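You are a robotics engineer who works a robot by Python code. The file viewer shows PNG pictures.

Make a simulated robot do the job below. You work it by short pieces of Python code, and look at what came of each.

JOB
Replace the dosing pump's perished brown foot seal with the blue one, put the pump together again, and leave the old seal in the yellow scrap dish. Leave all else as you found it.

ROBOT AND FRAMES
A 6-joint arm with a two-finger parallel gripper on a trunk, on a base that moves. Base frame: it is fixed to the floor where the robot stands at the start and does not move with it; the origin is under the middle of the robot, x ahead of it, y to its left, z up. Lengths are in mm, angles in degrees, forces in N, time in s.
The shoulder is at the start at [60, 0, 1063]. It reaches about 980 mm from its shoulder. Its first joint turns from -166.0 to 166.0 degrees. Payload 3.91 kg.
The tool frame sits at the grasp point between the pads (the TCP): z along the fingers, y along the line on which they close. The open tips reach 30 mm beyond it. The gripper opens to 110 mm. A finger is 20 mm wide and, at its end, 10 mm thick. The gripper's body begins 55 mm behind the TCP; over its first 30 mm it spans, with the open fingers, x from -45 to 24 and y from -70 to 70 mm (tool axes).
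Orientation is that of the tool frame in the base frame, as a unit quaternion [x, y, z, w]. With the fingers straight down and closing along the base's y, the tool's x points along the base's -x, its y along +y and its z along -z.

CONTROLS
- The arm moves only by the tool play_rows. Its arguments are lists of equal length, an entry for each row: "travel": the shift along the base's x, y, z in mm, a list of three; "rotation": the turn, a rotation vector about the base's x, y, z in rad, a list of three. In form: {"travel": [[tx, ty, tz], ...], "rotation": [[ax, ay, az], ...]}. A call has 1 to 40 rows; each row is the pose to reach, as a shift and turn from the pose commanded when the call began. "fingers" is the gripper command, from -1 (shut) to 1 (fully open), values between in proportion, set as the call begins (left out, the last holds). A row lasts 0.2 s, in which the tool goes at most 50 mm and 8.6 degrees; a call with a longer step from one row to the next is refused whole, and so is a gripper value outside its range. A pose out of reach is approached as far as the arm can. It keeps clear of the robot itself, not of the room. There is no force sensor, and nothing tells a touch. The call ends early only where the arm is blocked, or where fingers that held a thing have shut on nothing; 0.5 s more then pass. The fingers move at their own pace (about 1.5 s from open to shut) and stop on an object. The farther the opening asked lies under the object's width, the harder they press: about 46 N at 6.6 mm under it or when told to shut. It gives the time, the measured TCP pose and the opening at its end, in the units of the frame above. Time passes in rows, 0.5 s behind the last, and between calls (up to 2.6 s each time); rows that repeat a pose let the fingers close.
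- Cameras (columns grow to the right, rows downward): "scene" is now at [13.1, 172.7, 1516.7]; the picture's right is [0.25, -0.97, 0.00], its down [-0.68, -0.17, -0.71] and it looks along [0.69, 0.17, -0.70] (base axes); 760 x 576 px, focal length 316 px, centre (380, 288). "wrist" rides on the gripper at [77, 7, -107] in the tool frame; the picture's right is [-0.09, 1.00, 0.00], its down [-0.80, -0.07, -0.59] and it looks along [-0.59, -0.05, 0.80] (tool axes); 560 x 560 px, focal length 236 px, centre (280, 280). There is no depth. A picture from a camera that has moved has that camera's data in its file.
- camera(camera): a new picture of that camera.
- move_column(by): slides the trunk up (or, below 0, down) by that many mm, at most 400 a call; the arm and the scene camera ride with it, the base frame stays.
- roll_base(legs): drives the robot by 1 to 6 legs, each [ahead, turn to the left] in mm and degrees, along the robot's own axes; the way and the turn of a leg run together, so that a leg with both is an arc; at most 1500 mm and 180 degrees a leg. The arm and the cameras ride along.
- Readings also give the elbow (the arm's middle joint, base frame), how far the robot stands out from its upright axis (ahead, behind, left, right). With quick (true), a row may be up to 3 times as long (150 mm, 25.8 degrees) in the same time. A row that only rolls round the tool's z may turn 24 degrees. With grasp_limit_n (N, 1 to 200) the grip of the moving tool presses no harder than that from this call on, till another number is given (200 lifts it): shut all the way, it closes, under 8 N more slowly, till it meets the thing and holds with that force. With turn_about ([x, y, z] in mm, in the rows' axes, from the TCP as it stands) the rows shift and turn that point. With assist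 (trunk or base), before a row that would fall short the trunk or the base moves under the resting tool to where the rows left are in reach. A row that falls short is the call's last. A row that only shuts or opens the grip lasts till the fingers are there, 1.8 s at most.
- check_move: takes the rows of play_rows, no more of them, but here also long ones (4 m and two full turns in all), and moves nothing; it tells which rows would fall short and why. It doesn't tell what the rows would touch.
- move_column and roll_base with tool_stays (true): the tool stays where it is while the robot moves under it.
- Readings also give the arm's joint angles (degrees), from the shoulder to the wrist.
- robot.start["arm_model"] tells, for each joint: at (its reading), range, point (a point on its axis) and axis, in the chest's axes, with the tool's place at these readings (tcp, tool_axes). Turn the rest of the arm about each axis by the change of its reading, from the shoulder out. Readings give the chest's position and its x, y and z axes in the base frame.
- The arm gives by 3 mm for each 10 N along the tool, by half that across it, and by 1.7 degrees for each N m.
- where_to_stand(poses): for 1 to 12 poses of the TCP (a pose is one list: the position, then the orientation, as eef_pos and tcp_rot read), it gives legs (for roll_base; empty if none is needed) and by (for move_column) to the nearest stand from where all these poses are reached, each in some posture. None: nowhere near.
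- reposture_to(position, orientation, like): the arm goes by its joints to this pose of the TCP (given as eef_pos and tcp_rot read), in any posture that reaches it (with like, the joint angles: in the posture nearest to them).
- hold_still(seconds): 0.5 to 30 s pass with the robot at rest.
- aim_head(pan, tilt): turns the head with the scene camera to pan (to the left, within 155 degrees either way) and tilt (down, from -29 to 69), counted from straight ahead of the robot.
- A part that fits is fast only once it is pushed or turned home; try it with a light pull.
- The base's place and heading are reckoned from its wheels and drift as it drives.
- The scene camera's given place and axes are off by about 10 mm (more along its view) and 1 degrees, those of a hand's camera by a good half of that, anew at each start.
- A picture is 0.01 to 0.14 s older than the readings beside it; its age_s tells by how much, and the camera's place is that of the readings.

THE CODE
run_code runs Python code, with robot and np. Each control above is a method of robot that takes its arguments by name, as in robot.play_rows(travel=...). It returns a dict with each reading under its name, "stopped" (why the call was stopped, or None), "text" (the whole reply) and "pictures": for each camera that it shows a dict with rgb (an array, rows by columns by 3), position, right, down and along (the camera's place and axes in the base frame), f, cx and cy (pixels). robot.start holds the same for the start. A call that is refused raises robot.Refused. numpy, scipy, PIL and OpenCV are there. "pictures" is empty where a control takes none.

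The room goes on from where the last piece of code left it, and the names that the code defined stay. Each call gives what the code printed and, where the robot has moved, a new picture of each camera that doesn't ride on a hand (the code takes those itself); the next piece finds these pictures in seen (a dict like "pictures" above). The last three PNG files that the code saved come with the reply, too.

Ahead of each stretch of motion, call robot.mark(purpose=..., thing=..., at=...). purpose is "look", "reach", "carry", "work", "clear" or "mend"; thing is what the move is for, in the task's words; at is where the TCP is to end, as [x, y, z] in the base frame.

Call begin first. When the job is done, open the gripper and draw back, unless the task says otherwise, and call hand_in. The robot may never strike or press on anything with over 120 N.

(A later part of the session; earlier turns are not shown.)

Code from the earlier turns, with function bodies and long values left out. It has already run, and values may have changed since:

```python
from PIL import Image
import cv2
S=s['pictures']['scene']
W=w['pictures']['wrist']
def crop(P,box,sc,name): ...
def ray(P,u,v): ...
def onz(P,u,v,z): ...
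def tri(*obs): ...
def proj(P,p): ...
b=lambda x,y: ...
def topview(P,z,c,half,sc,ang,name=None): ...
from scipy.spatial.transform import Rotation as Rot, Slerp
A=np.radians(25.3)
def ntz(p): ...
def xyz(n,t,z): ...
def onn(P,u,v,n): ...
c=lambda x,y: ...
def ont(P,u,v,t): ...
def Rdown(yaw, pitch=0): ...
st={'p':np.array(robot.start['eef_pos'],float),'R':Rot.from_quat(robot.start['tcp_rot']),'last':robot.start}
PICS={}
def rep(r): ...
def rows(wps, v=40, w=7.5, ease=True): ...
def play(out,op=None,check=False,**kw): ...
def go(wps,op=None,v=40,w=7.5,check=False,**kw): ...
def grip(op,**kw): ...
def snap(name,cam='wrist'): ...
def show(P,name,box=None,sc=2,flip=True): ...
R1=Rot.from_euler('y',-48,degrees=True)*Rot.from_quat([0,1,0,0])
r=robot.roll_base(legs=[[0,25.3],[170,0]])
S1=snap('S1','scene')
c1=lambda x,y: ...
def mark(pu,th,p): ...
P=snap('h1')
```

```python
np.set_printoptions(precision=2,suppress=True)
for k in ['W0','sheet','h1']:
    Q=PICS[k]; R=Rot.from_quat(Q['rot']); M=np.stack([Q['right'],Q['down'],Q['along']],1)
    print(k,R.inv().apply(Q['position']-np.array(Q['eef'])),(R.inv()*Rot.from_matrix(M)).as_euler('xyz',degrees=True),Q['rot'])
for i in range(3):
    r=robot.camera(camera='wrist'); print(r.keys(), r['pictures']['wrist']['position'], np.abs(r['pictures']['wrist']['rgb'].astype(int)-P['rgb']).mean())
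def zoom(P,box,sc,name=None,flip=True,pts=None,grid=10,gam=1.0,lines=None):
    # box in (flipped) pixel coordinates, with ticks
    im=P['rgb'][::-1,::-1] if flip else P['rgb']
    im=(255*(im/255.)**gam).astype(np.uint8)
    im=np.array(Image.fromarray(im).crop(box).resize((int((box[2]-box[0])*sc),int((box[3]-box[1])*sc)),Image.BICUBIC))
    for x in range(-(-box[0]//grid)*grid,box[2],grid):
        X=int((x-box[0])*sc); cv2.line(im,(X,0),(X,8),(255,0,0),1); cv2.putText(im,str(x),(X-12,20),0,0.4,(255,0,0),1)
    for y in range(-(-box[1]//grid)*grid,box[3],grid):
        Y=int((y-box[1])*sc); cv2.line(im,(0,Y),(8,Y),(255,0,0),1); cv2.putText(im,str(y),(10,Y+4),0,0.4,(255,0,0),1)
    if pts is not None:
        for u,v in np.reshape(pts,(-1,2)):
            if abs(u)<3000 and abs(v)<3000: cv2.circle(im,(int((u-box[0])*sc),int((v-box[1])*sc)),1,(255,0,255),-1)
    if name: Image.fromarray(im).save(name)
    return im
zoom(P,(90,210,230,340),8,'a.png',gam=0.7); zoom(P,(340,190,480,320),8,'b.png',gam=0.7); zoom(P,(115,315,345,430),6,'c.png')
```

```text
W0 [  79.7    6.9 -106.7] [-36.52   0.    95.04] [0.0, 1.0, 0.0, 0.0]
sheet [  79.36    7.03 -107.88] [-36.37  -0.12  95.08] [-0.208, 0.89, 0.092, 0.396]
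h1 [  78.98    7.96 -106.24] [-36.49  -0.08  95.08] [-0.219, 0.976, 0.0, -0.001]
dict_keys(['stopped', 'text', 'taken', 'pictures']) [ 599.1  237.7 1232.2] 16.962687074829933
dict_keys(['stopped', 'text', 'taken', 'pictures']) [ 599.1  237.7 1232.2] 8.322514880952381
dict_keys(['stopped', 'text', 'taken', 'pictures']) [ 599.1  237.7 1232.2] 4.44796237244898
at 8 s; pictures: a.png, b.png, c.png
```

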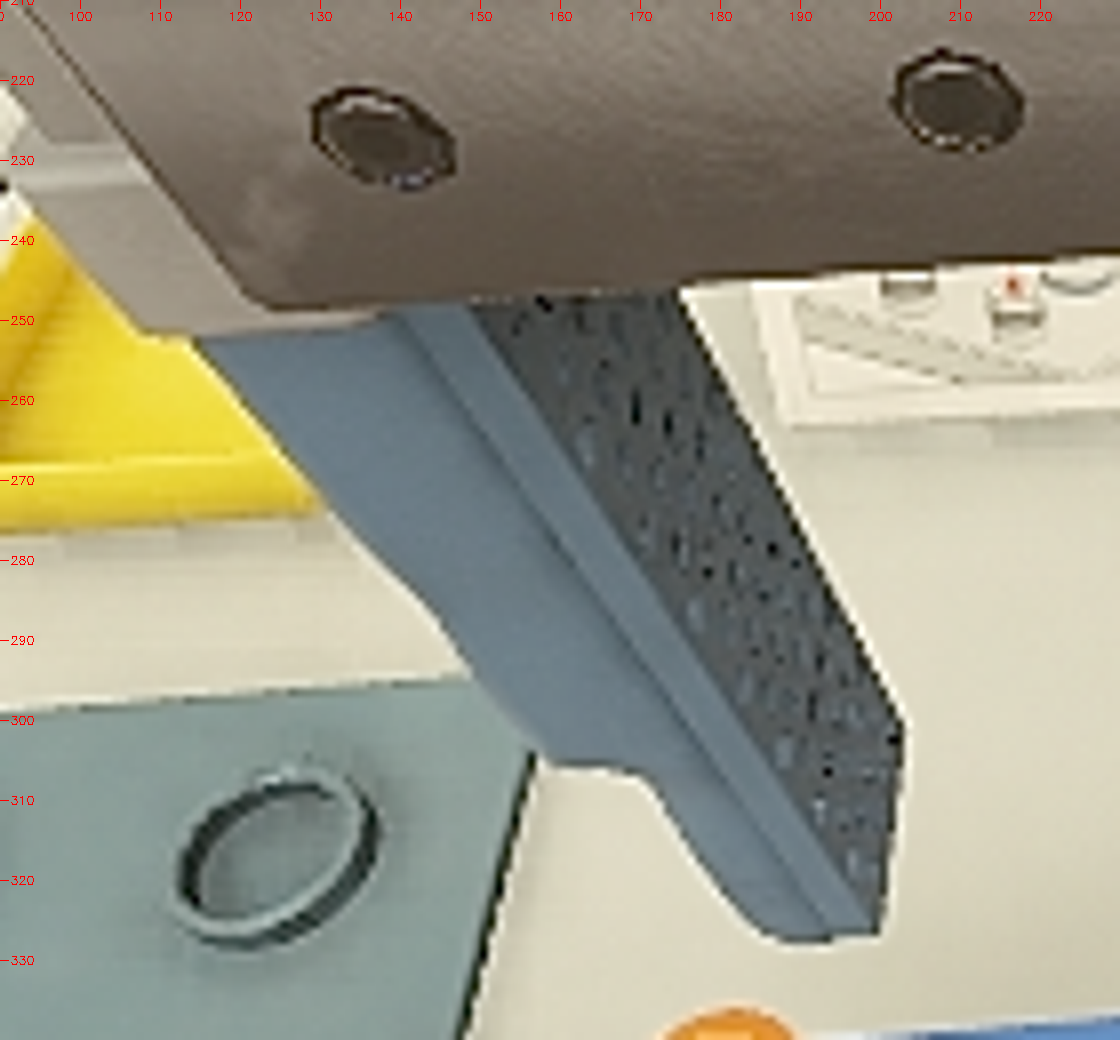

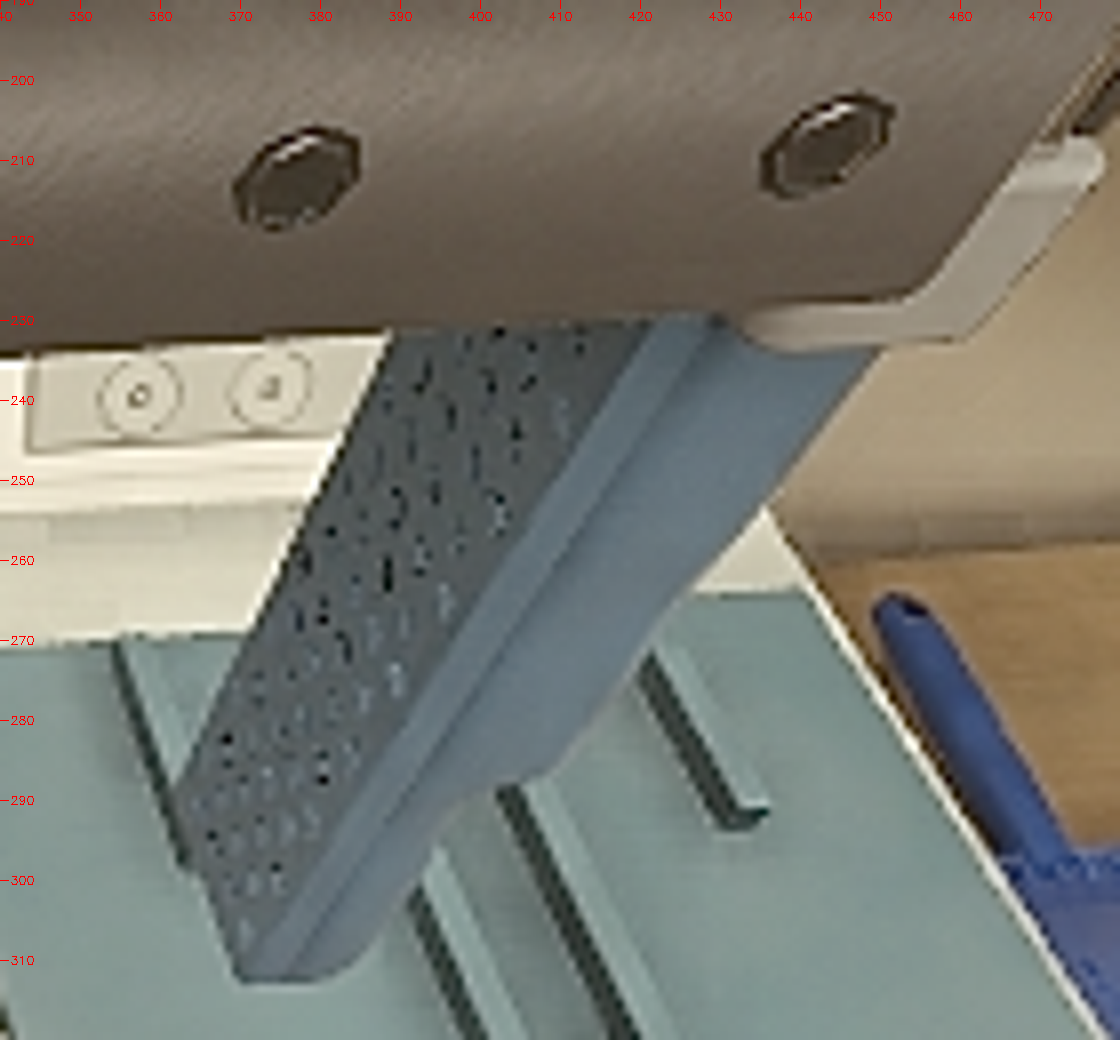

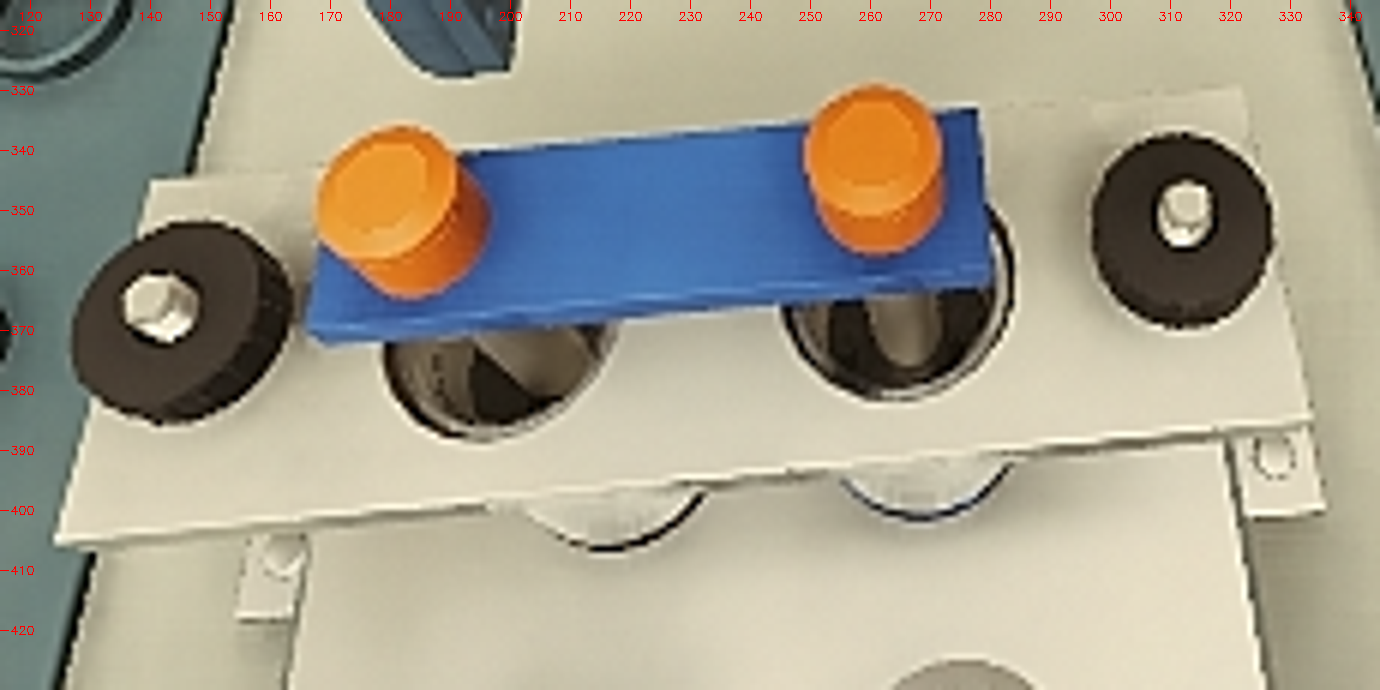

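```python
from scipy.optimize import least_squares
F=235.7
Rc0=Rot.from_euler('xyz',[-36.52,0,95.04],degrees=True); tc0=np.array([79.3,7.2,-107.])
def tproj(p,tc,Rc):
    q=Rc.inv().apply(np.asarray(p,float)-tc); return 280-F*q[...,:2]/q[...,2:3]   # flipped pixel coordinates
fp=np.array([[10,55,30],[-10,55,30],[10,-55,30],[-10,-55,30]],float)
fu=np.array([[200,326.7],[203.2,300.5],[369.8,312.3],[361.5,289.3]])
print(tproj(fp,tc0,Rc0)); print(tproj(fp,np.array([77,7,-107.]),Rc0))
s=least_squares(lambda x:(tproj(fp,x,Rc0)-fu).ravel(),tc0); print(s.x,s.fun)
s=least_squares(lambda x:(tproj(fp*[x[3]/10,1,1],x[:3],Rc0)-fu).ravel(),[*tc0,10]); print(s.x,s.fun)
def tray(u,v,tc,Rc): return tc,Rc.apply([(280-u)/F,(280-v)/F,1])
for (u,v),y in [((200,326.7),55),((203.2,300.5),55),((174.7,246),55),((148.5,248.5),55),((369.8,312.3),-55),((361.5,289.3),-55),((388.5,231.5),-55),((422,229.5),-55)]:
    o,d=tray(u,v,s.x[:3],Rc0); print(o+d*(y-o[1])/d[1])
```

```text
[[194.87 326.65]
 [198.57 299.7 ]
 [365.27 313.06]
 [356.7  288.01]]
[[194.08 330.05]
 [197.88 302.61]
 [366.04 316.21]
 [357.35 290.73]]
[  78.98   10.36 -107.36] [ 0.05  0.26  0.17 -0.47  0.18  1.08 -0.42 -0.96]
[  78.81   10.35 -107.16    9.45] [ 0.02 -0.42 -0.03  0.27  0.07  0.43 -0.06 -0.28]
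[ 9.71 55.   30.07]
[-9.67 55.   30.  ]
[ -8.43  55.   -23.39]
[ 11.14  55.   -41.72]
[  9.2  -55.    29.89]
[ -9.26 -55.    30.06]
[-10.4  -55.   -22.42]
[  9.16 -55.   -40.97]
at 8 s; pictures: none, as the robot has not moved
```

```python
tc=s.x[:3].copy(); Rc=Rc0
zoom(P,(375,405,555,560),6.5,'a.png'); zoom(PICS['sheet'],(360,440,560,560),6.5,'b.png'); zoom(P,(315,240,455,345),8,'c.png')
```

```text
at 8 s; pictures: a.png, b.png, c.png
```

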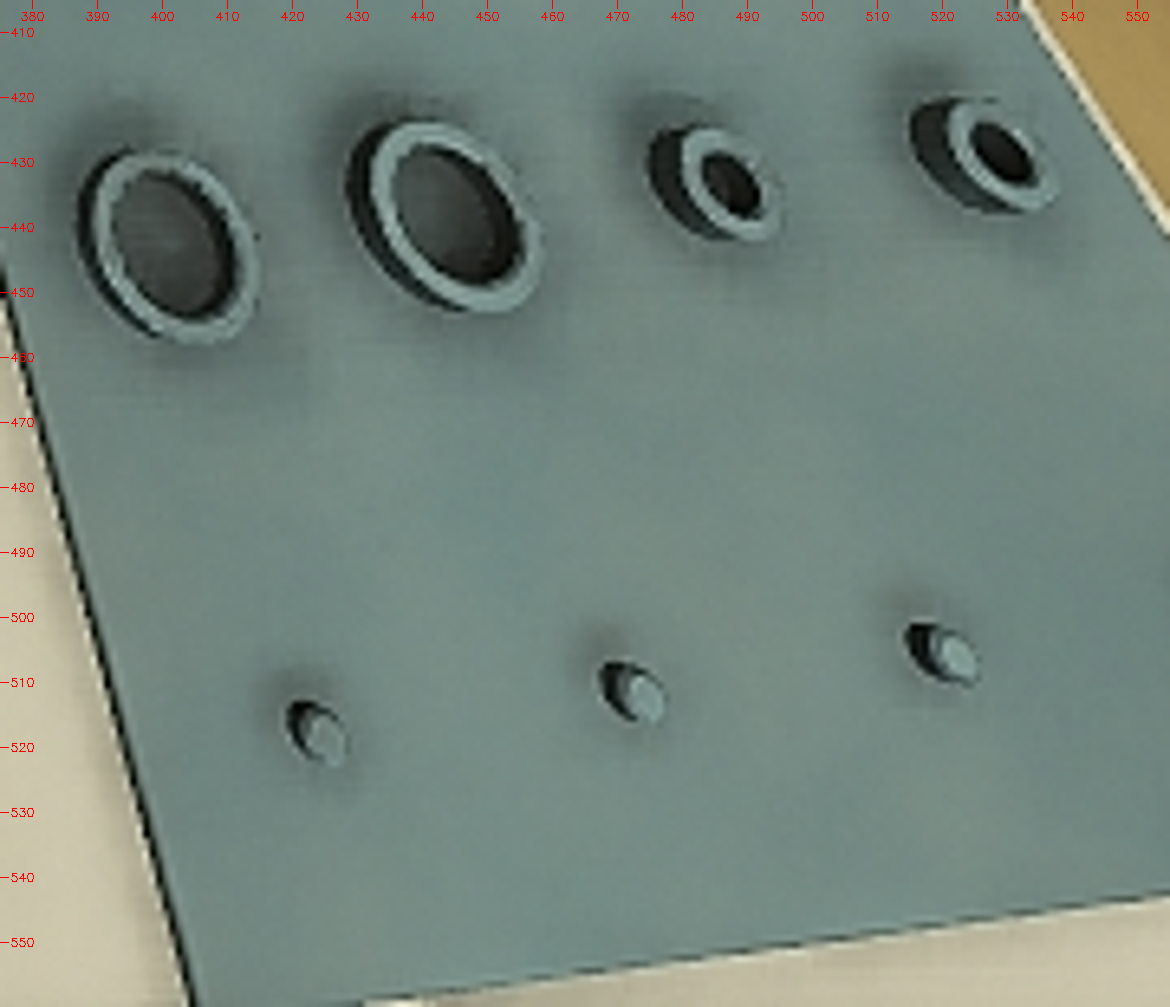

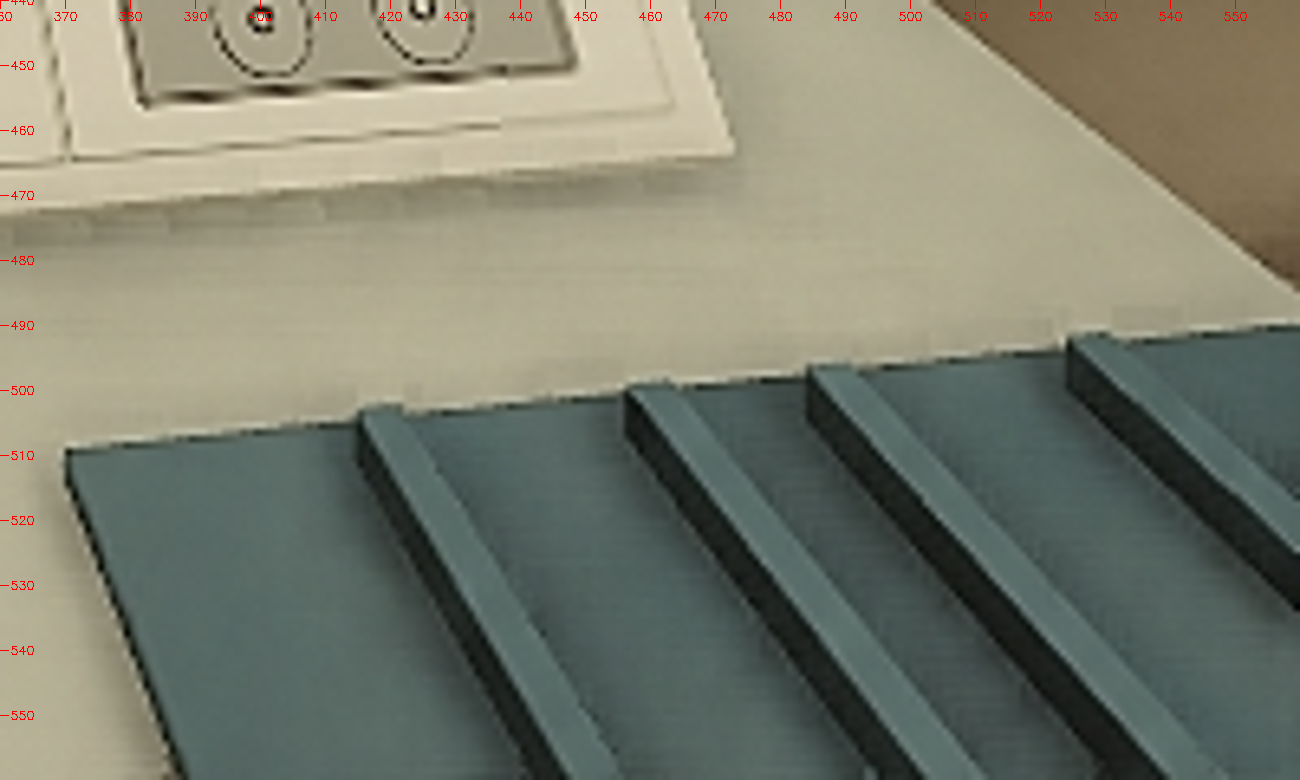

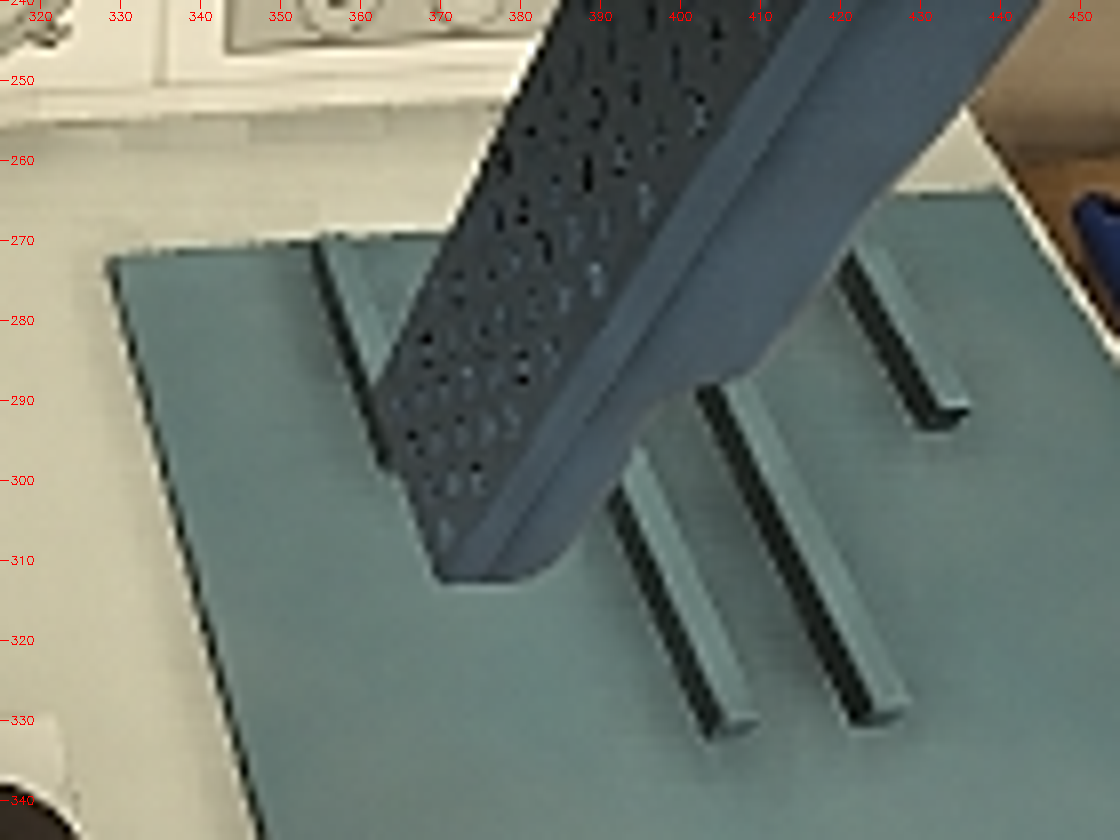

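```python
zoom(P,(0,225,200,410),6,'a.png'); zoom(PICS['sheet'],(0,400,200,530),6,'b.png'); zoom(S1,(350,225,680,435),4.5,'c.png',flip=False,grid=20)
```

```text
at 8 s; pictures: a.png, b.png, c.png
```

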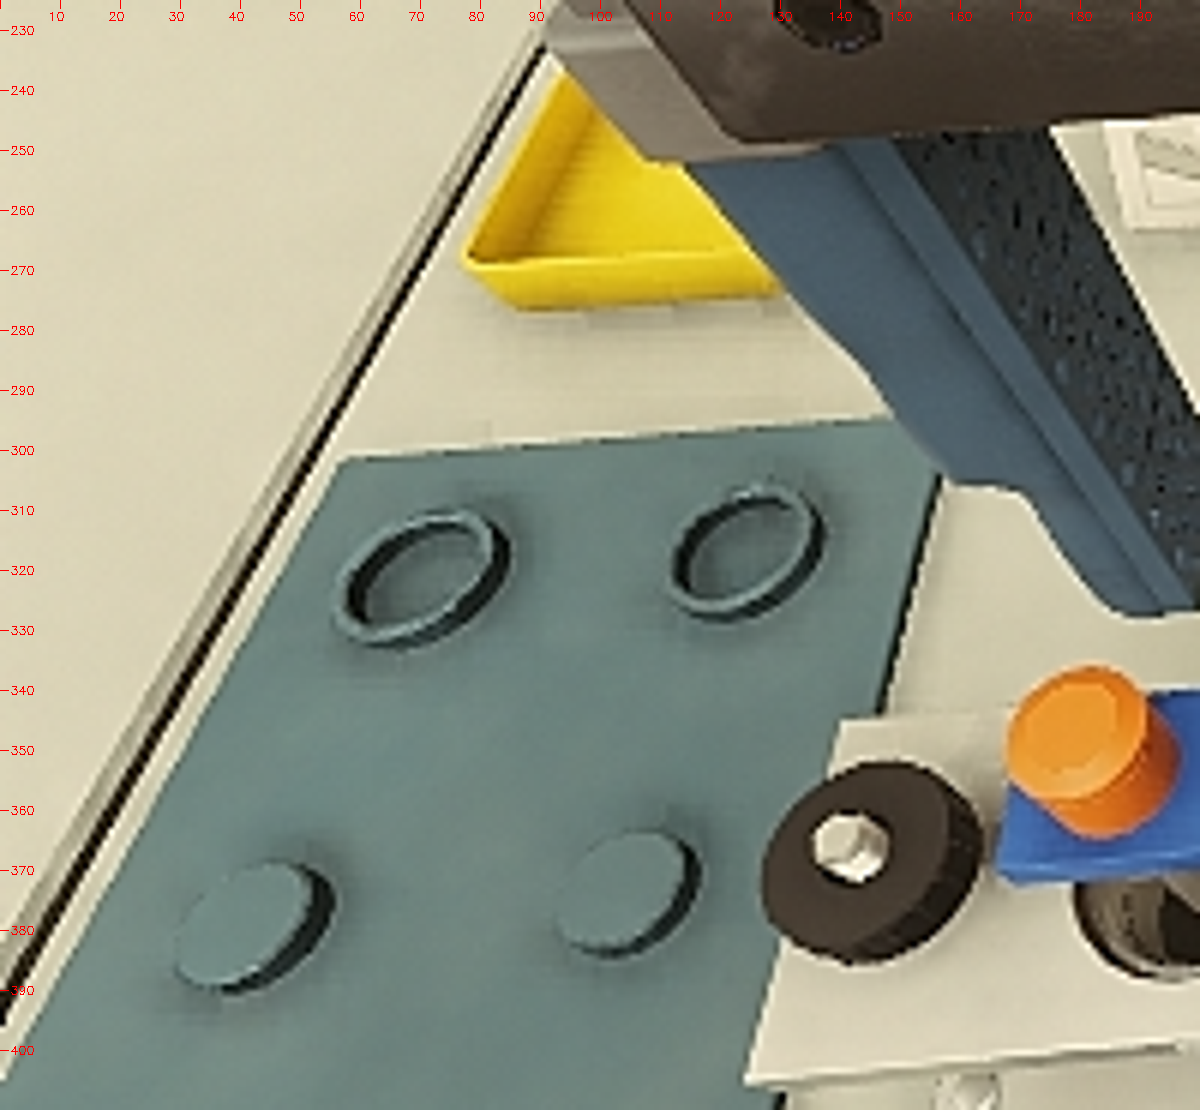

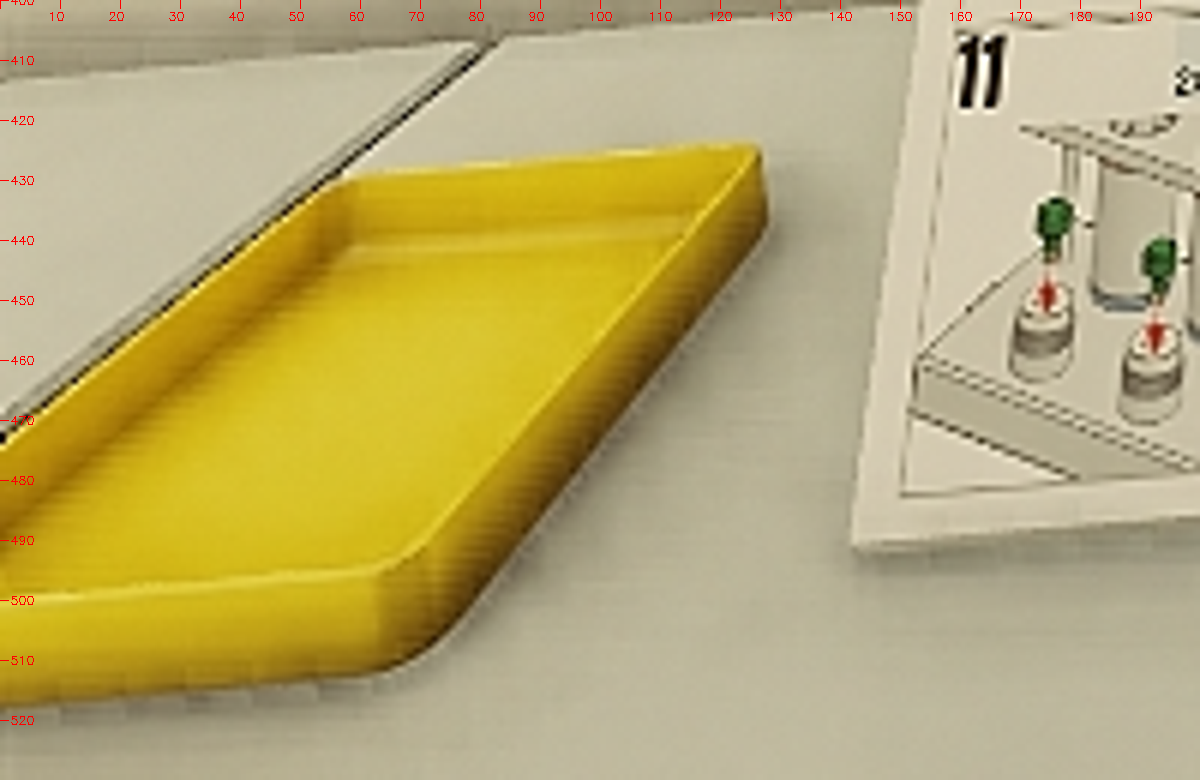

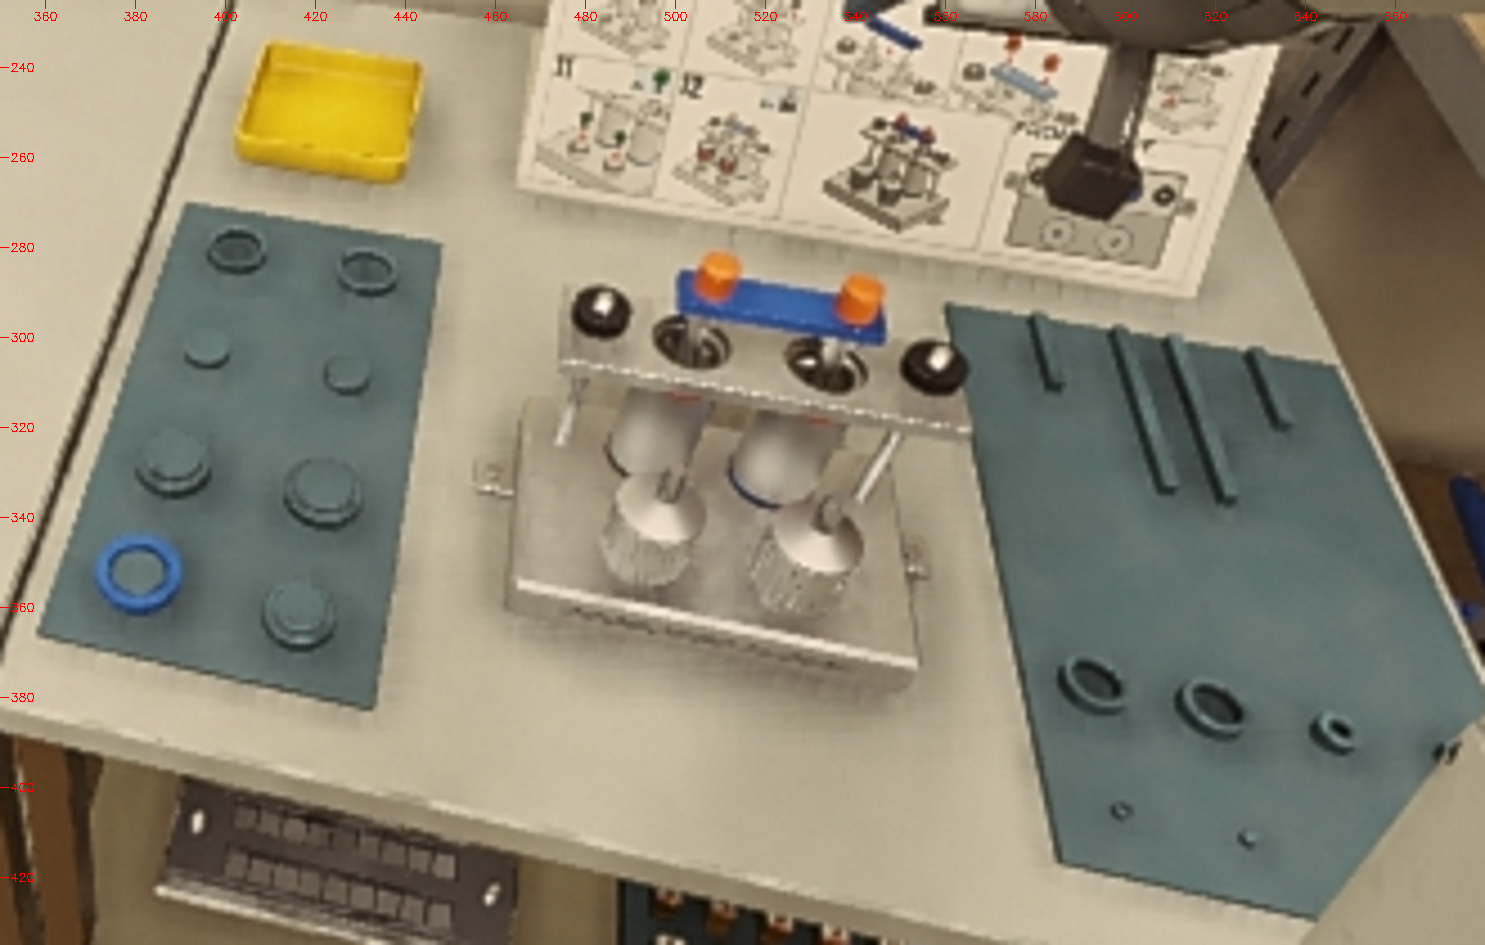

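```python
RA=Rot.from_euler('z',-A)
def vpose(k):
    Q=PICS[k]; M=np.stack([Q['right'],Q['down'],Q['along']],1)
    R=Rot.from_matrix(M)*Rc0.inv()
    p=0.5*(np.array(Q['eef'])+Q['position']-R.apply(tc0))
    return ntz(p),RA*R
OBS={}
def ob(view,**kw):
    for k,v in kw.items(): OBS[(view,k)]=np.array(v,float)
z=lambda x0,y0,sc:(lambda x,y:(x0+x/sc,y0+y/sc))
q=z(350,225,4.5)
ob('S1',mLBL=q(186,203),ringLL=q(237,247),ringLR=q(368,269),discL=q(207,346),discR=q(347,371),shL=q(516,188),shR=q(1195,297),mRBL=q(946,303),mRBR=q(1336,367),big1=q(1094,680),big2=q(1213,703),sm1=q(1338,728),pin1=q(1123,806),pin2=q(1250,835),baseFL=q(517,579),baseFR=q(917,660),capL=c1(541,123),capR=c1(827,170),brFL=c1(220,316),brFR=c1(1042,450),rodL=c1(310,190),rodR=c1(984,299),r2n=q(1170,484),r3n=q(1229,494),r4n=q(1284,421),r1f=q(1040,315),r2f=q(1119,327),r3f=q(1173,337),r4f=q(1256,349))
q=z(0,225,6); ob('h1',mLBL=q(341,458),ringLL=q(416,574),ringLR=q(742,548),discL=q(243,922),discR=q(621,890),shL=q(1124,228))
q=z(315,240,8); ob('h1',mRBL=q(112,258),mRBR=q(1003,190),r2n=q(741,718),r3n=q(890,706),r4n=q(953,406),r1f=q(333,236))
q=z(375,405,6.5); ob('h1',big1=q(175,246),big2=q(456,215),sm1=q(731,184),sm2=q(1002,154),pin1=q(325,740),pin2=q(644,699),pin3=q(956,659))
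q=z(115,315,6); ob('h1',capL=q(385,188),capR=q(873,147),brFL=q(56,541),brFR=q(1313,419),brBL=q(151,181),brBR=q(1241,90),rodL=q(150,301),rodR=q(1188,205))
ob('h1',baseFL=(151.3,494.7),baseFR=(334,474.5))
q=z(360,440,6.5); ob('sheet',mRBL=q(67,451),shR=q(735,153),r1f=q(381,408),r2f=q(648,385),r3f=q(830,367),r4f=q(1090,337))
ob('sheet',shL=(142,491))
FOBS=[((1,55,30),fu[0]),((-1,55,30),fu[1]),((1,-55,30),fu[2]),((-1,-55,30),fu[3])]
PT={}; DV={}
FLAT=[['mLBL','mRBL','mRBR','mRFL','mRFR','mLFL','mLFR','mLBR'],['ringLL','ringLR'],['discL','discR'],['pin1','pin2','pin3','pin4'],['big1','big2'],['sm1','sm2'],['capL','capR'],['rodL','rodR'],['brFL','brFR','brBL','brBR'],['baseFL','baseFR'],['r1f','r2f','r3f','r4f','r1n','r2n','r3n','r4n'],['yFL','yFR','yBL','yBR']]
Sp=ntz(S1['position']); SR=RA*Rot.from_matrix(np.stack([S1['right'],S1['down'],S1['along']],1))
def BA(verbose=True):
    global tc,Rc,Sd
    views=sorted({v for v,_ in OBS if v!='S1'}); pts=sorted({k for _,k in OBS})
    VP={v:vpose(v) for v in views}
    for k in pts:
        if k not in PT:
            v=[v for v in views if (v,k) in OBS][0]; u=OBS[(v,k)]; PT[k]=ntz(onz(PICS[v],560-u[0],560-u[1],920))
    pi={k:i for i,k in enumerate(pts)}
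    by={v:([pi[k] for (vv,k) in OBS if vv==v],np.array([u for (vv,k),u in OBS.items() if vv==v])) for v in views+['S1']}
    nv=len(views)
    def un(x): return x[:3],Rot.from_rotvec(x[3:6]/57.3)*Rc0,x[6:12],x[12],x[13:13+6*nv].reshape(-1,6),x[13+6*nv:].reshape(-1,3)
    def res(x,det=False):
        t_,R_,sd,hw,dv,X=un(x); out=[];D={}
        for i,v in enumerate(views):
            p,R=VP[v]; R=Rot.from_rotvec(dv[i,3:]/57.3)*R
            e=tproj(R.inv().apply(X[by[v][0]]-p-dv[i,:3]),t_,R_)-by[v][1]; out.append(e.ravel()/0.4); D[v]=e
        qq=(Rot.from_rotvec(sd[3:]/57.3)*SR).inv().apply(X[by['S1'][0]]-Sp-sd[:3])
        e=np.array([380,288])+315.7*qq[:,:2]/qq[:,2:]-by['S1'][1]; out.append(e.ravel()/0.5); D['S1']=e
        e=tproj(np.array([f for f,_ in FOBS],float)*[hw,1,1],t_,R_)-np.array([u for _,u in FOBS]); out.append(e.ravel()/0.6); D['fing']=e
        out+=[(t_-tc0)/5,x[3:6]/0.6,sd[:3]/12,sd[3:]/1,dv[:,:3].ravel()/0.35,dv[:,3:].ravel()/0.06]
        for g in FLAT:
            zz=np.array([X[pi[k],2] for k in g if k in pi])
            if len(zz)>1: out.append((zz-zz.mean())/0.2)
        return D if det else np.concatenate(out)
    x0=np.concatenate([tc,(Rc*Rc0.inv()).as_rotvec()*57.3,np.zeros(6),[9.5],np.zeros(6*nv)]+[PT[k] for k in pts])
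    s=least_squares(res,x0,loss='soft_l1',f_scale=2)
    tc,Rc,Sd,hw,dv,X=un(s.x)
    sg=np.sqrt(np.diag(np.linalg.pinv(s.jac.T@s.jac)))
    for i,v in enumerate(views): DV[v]=dv[i]
    for k in pts: PT[k]=X[pi[k]]
    print('tc',tc,sg[:3],'rot',s.x[3:6],sg[3:6],'scene',Sd,'hw',hw)
    for v,e in res(s.x,True).items():
        print(v,'rms %.2f'%np.sqrt((e**2).mean()),DV.get(v,''),[(pts[by[v][0][i]],e[i]) for i in range(len(e)) if v in by and np.abs(e[i]).max()>1.1])
    if verbose:
        for k in pts: print(k,PT[k],sg[13+6*nv:].reshape(-1,3)[pi[k]])
BA()
```

```text
tc [  79.66    8.89 -107.43] [0.98 0.58 0.78] rot [-0.41 -0.24 -0.25] [0.18 0.4  0.12] scene [-3.95  6.31  4.01  0.36 -0.17 -0.34] hw 9.511680093317523
h1 rms 0.09 [ 0.28  0.03  0.08  0.01 -0.04  0.02] []
sheet rms 0.10 [-0.27 -0.04 -0.09  0.01  0.04 -0.02] []
S1 rms 0.23  []
fing rms 0.34  []
baseFL [621.58  97.13 907.27] [1.42 2.21 5.17]
baseFR [621.8  -93.56 907.28] [1.44 1.22 5.17]
big1 [ 642.61 -182.04  893.7 ] [1.62 2.42 5.38]
big2 [ 642.88 -235.    893.71] [1.66 3.22 5.38]
brBL [745.51  97.39 999.6 ] [2.07 2.35 3.76]
brBR [745.89 -91.57 999.6 ] [2.13 1.08 3.76]
brFL [690.12  96.62 999.58] [1.26 2.22 3.75]
brFR [691.05 -92.3  999.63] [1.3  1.07 3.76]
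capL [ 718.17   34.74 1053.51] [1.44 1.33 2.98]
capR [ 718.28  -29.27 1053.51] [1.46 0.55 2.98]
discL [756.29 287.84 889.68] [2.6  4.97 5.11]
discR [756.22 202.58 889.69] [2.58 3.7  5.11]
mLBL [890.05 332.2  883.45] [4.44 5.74 5.11]
mRBL [ 912.89 -152.84  883.46] [4.94 2.04 5.12]
mRBR [ 913.55 -371.91  883.46] [5.24 5.68 5.12]
pin1 [ 577.92 -182.5   889.4 ] [1.68 2.4  5.56]
pin2 [ 578.17 -235.47  889.38] [1.71 3.18 5.56]
pin3 [ 578.46 -288.35  889.39] [1.76 4.01 5.57]
r1f [ 905.09 -201.48  895.21] [5.17 2.89 5.12]
r2f [ 904.73 -245.77  895.21] [5.19 3.75 5.12]
r2n [ 780.92 -246.08  895.21] [3.07 3.47 5.12]
r3f [ 904.7  -276.25  895.21] [5.2  4.34 5.12]
r3n [ 780.91 -275.51  895.22] [3.08 3.93 5.12]
r4f [ 905.42 -321.13  895.21] [5.23 5.19 5.11]
r4n [ 846.78 -320.3   895.21] [4.22 4.76 5.12]
ringLL [846.08 287.98 889.57] [3.77 5.02 5.  ]
ringLR [846.49 202.36 889.57] [3.78 3.74 5.  ]
rodL [ 717.52   80.42 1020.33] [1.51 1.98 3.4 ]
rodR [ 718.69  -75.32 1020.35] [1.57 0.83 3.4 ]
shL [957.89 116.75 884.91] [4.95 2.66 4.19]
shR [ 950.87 -300.9   887.53] [8.79 7.27 8.37]
sm1 [ 643.19 -287.92  893.97] [1.71 4.08 5.51]
sm2 [ 643.43 -340.93  893.97] [1.76 4.98 5.51]
at 8 s; pictures: none, as the robot has not moved
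```

```python
LOG=[]
_snap=snap
def snap(name,cam='wrist'):
    P=_snap(name,cam)
    if cam=='wrist':
        M=np.stack([P['right'],P['down'],P['along']],1); R=Rot.from_matrix(M)*Rc0.inv()
        a=ntz(np.array(P['eef'])-st['p']); b_=ntz(P['position']-R.apply(tc0)-st['p'])
        LOG.append((name,a,b_)); print(name,'eef-cmd',a,'cam-cmd',b_,'rot',np.degrees((RA*R*st['R'].inv()*RA.inv()).as_rotvec()))
    return P
tg=xyz(718,36,1098)
mark('reach','left orange cap',tg)
go([(tg,Rdown(0))],op=36,v=30)
P=snap('h2'); show(P,'a.png'); zoom(P,(190,280,420,400),6,'b.png'); zoom(P,(0,260,240,560),4,'c.png',grid=20)
```

```text
t 9.0 ntz [ 716.97   34.17 1100.  ] cmd [ 718.   36. 1098.] rot err [-0.25  0.06 -0.12] w 36.1 stop None J [-3.4, 15.6, 0.0, 101.3, -0.2, 63.3, 4.4]
h2 eef-cmd [-1.03 -1.83  2.  ] cam-cmd [ 1.13 -0.28 -0.54] rot [-0.14  0.19 -0.06]
at 9 s; pictures: scene, a.png, b.png, c.png
```

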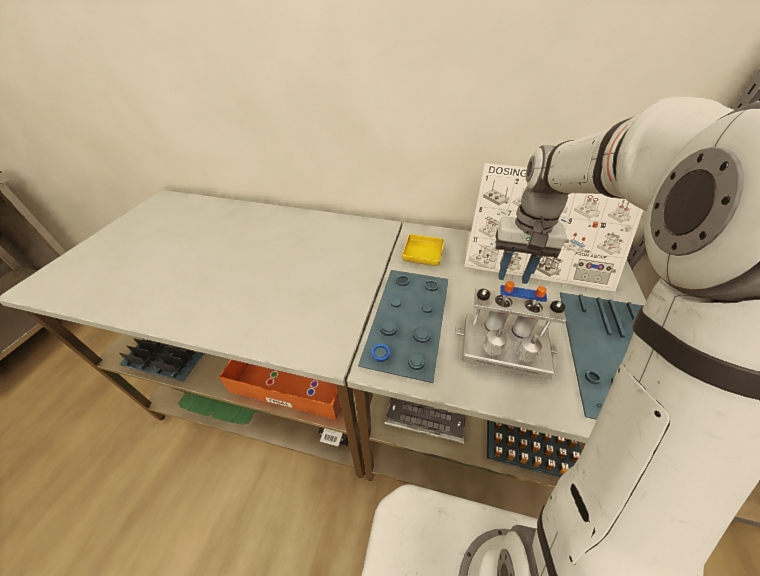

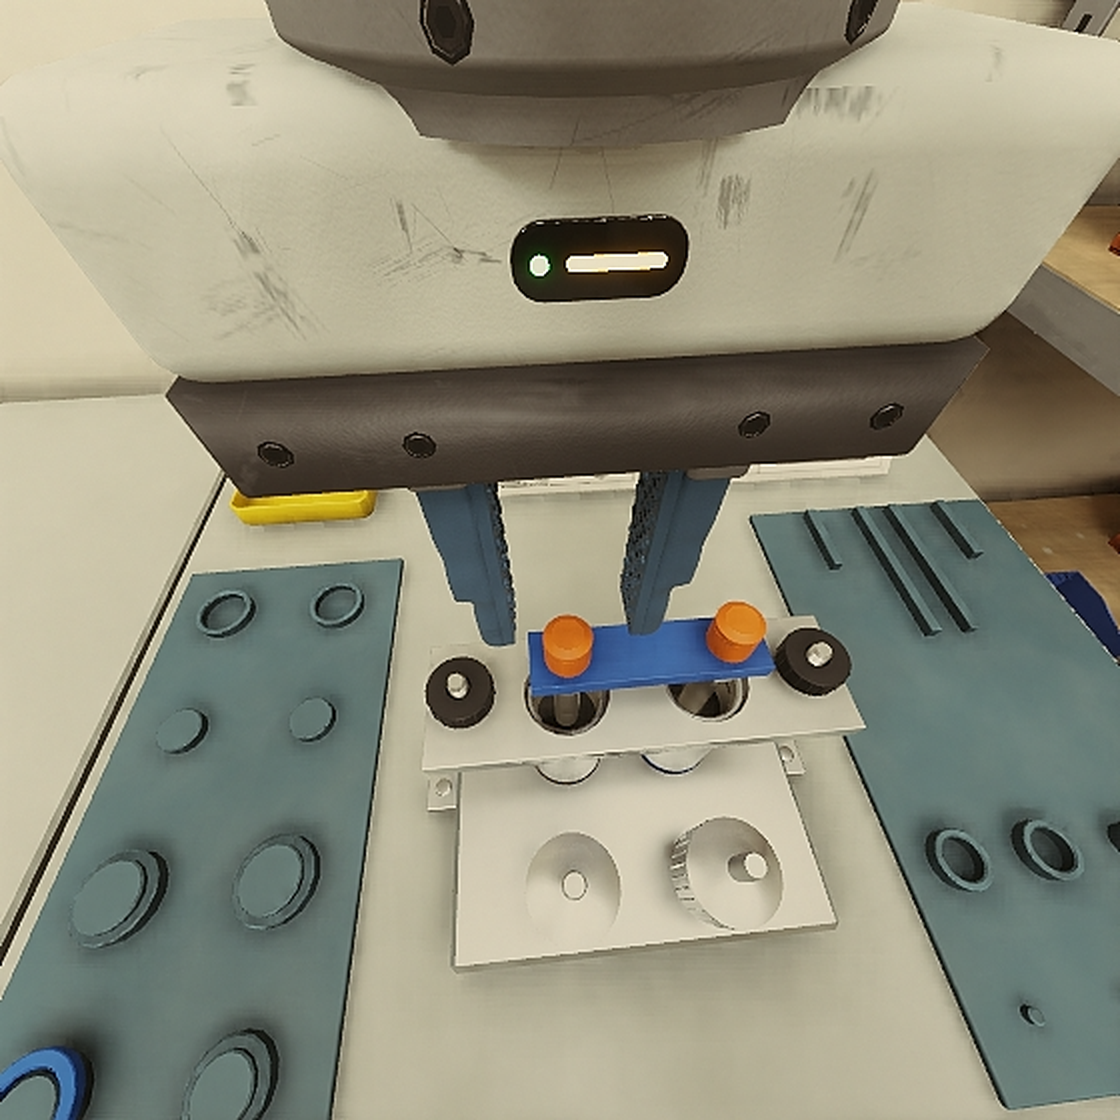

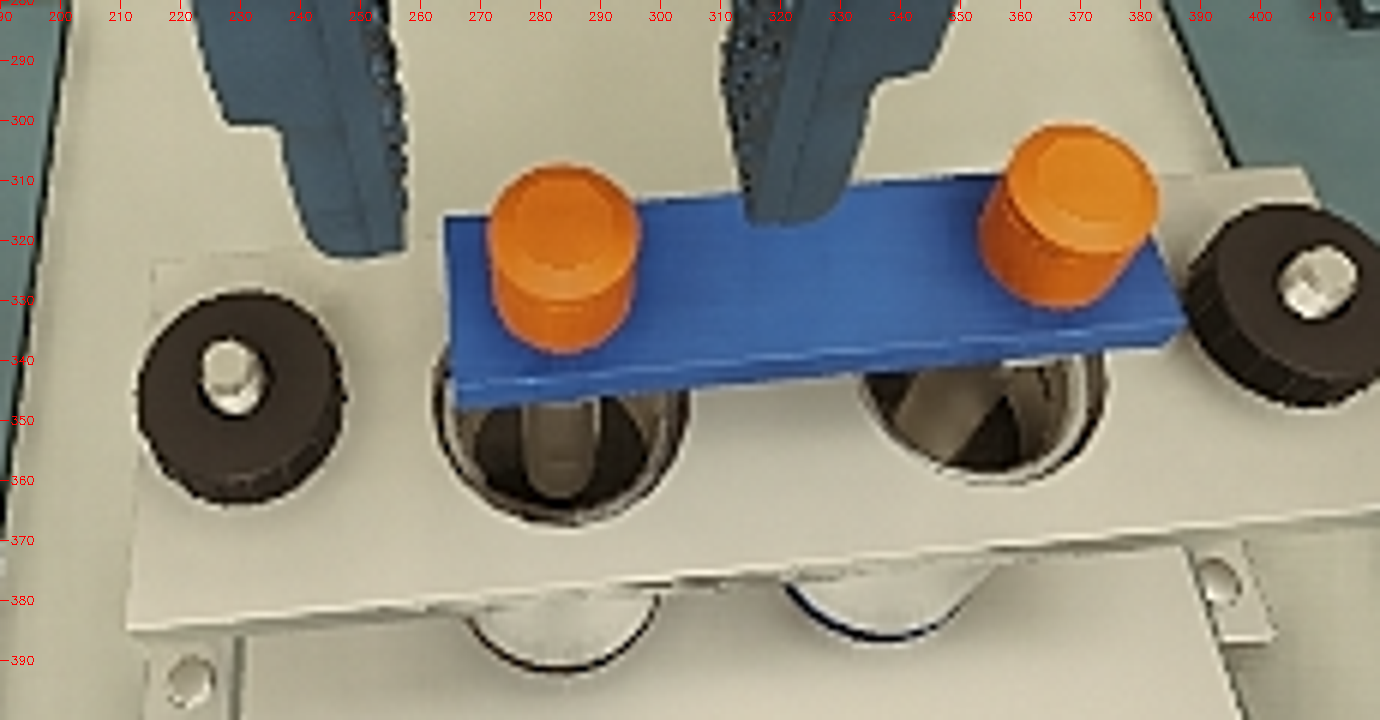

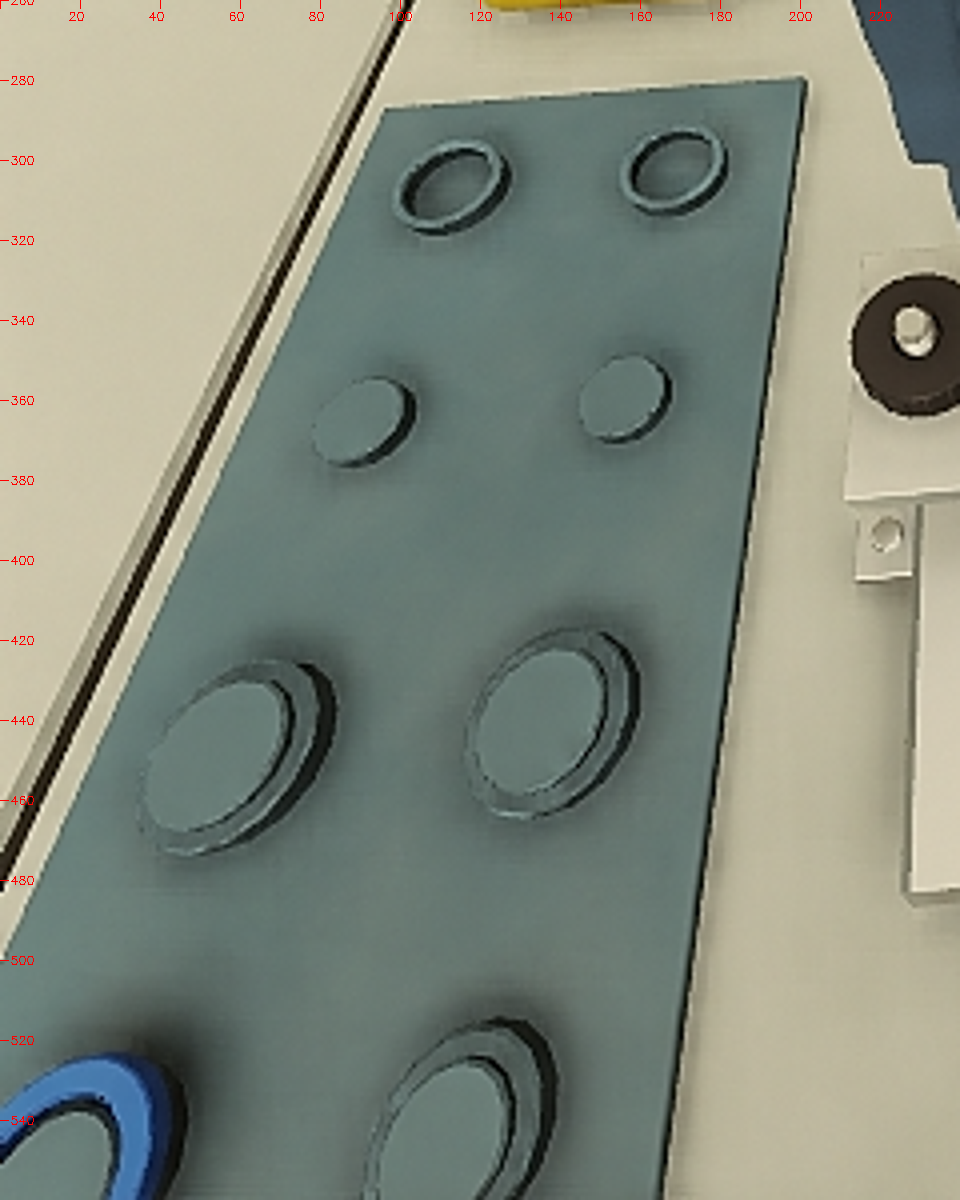

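```python
zoom(P,(360,235,510,330),8,'a.png'); zoom(P,(400,395,560,560),7,'b.png'); zoom(PICS['h1'],(140,420,350,505),6.5,'c.png')
```

```text
at 9 s; pictures: a.png, b.png, c.png
```

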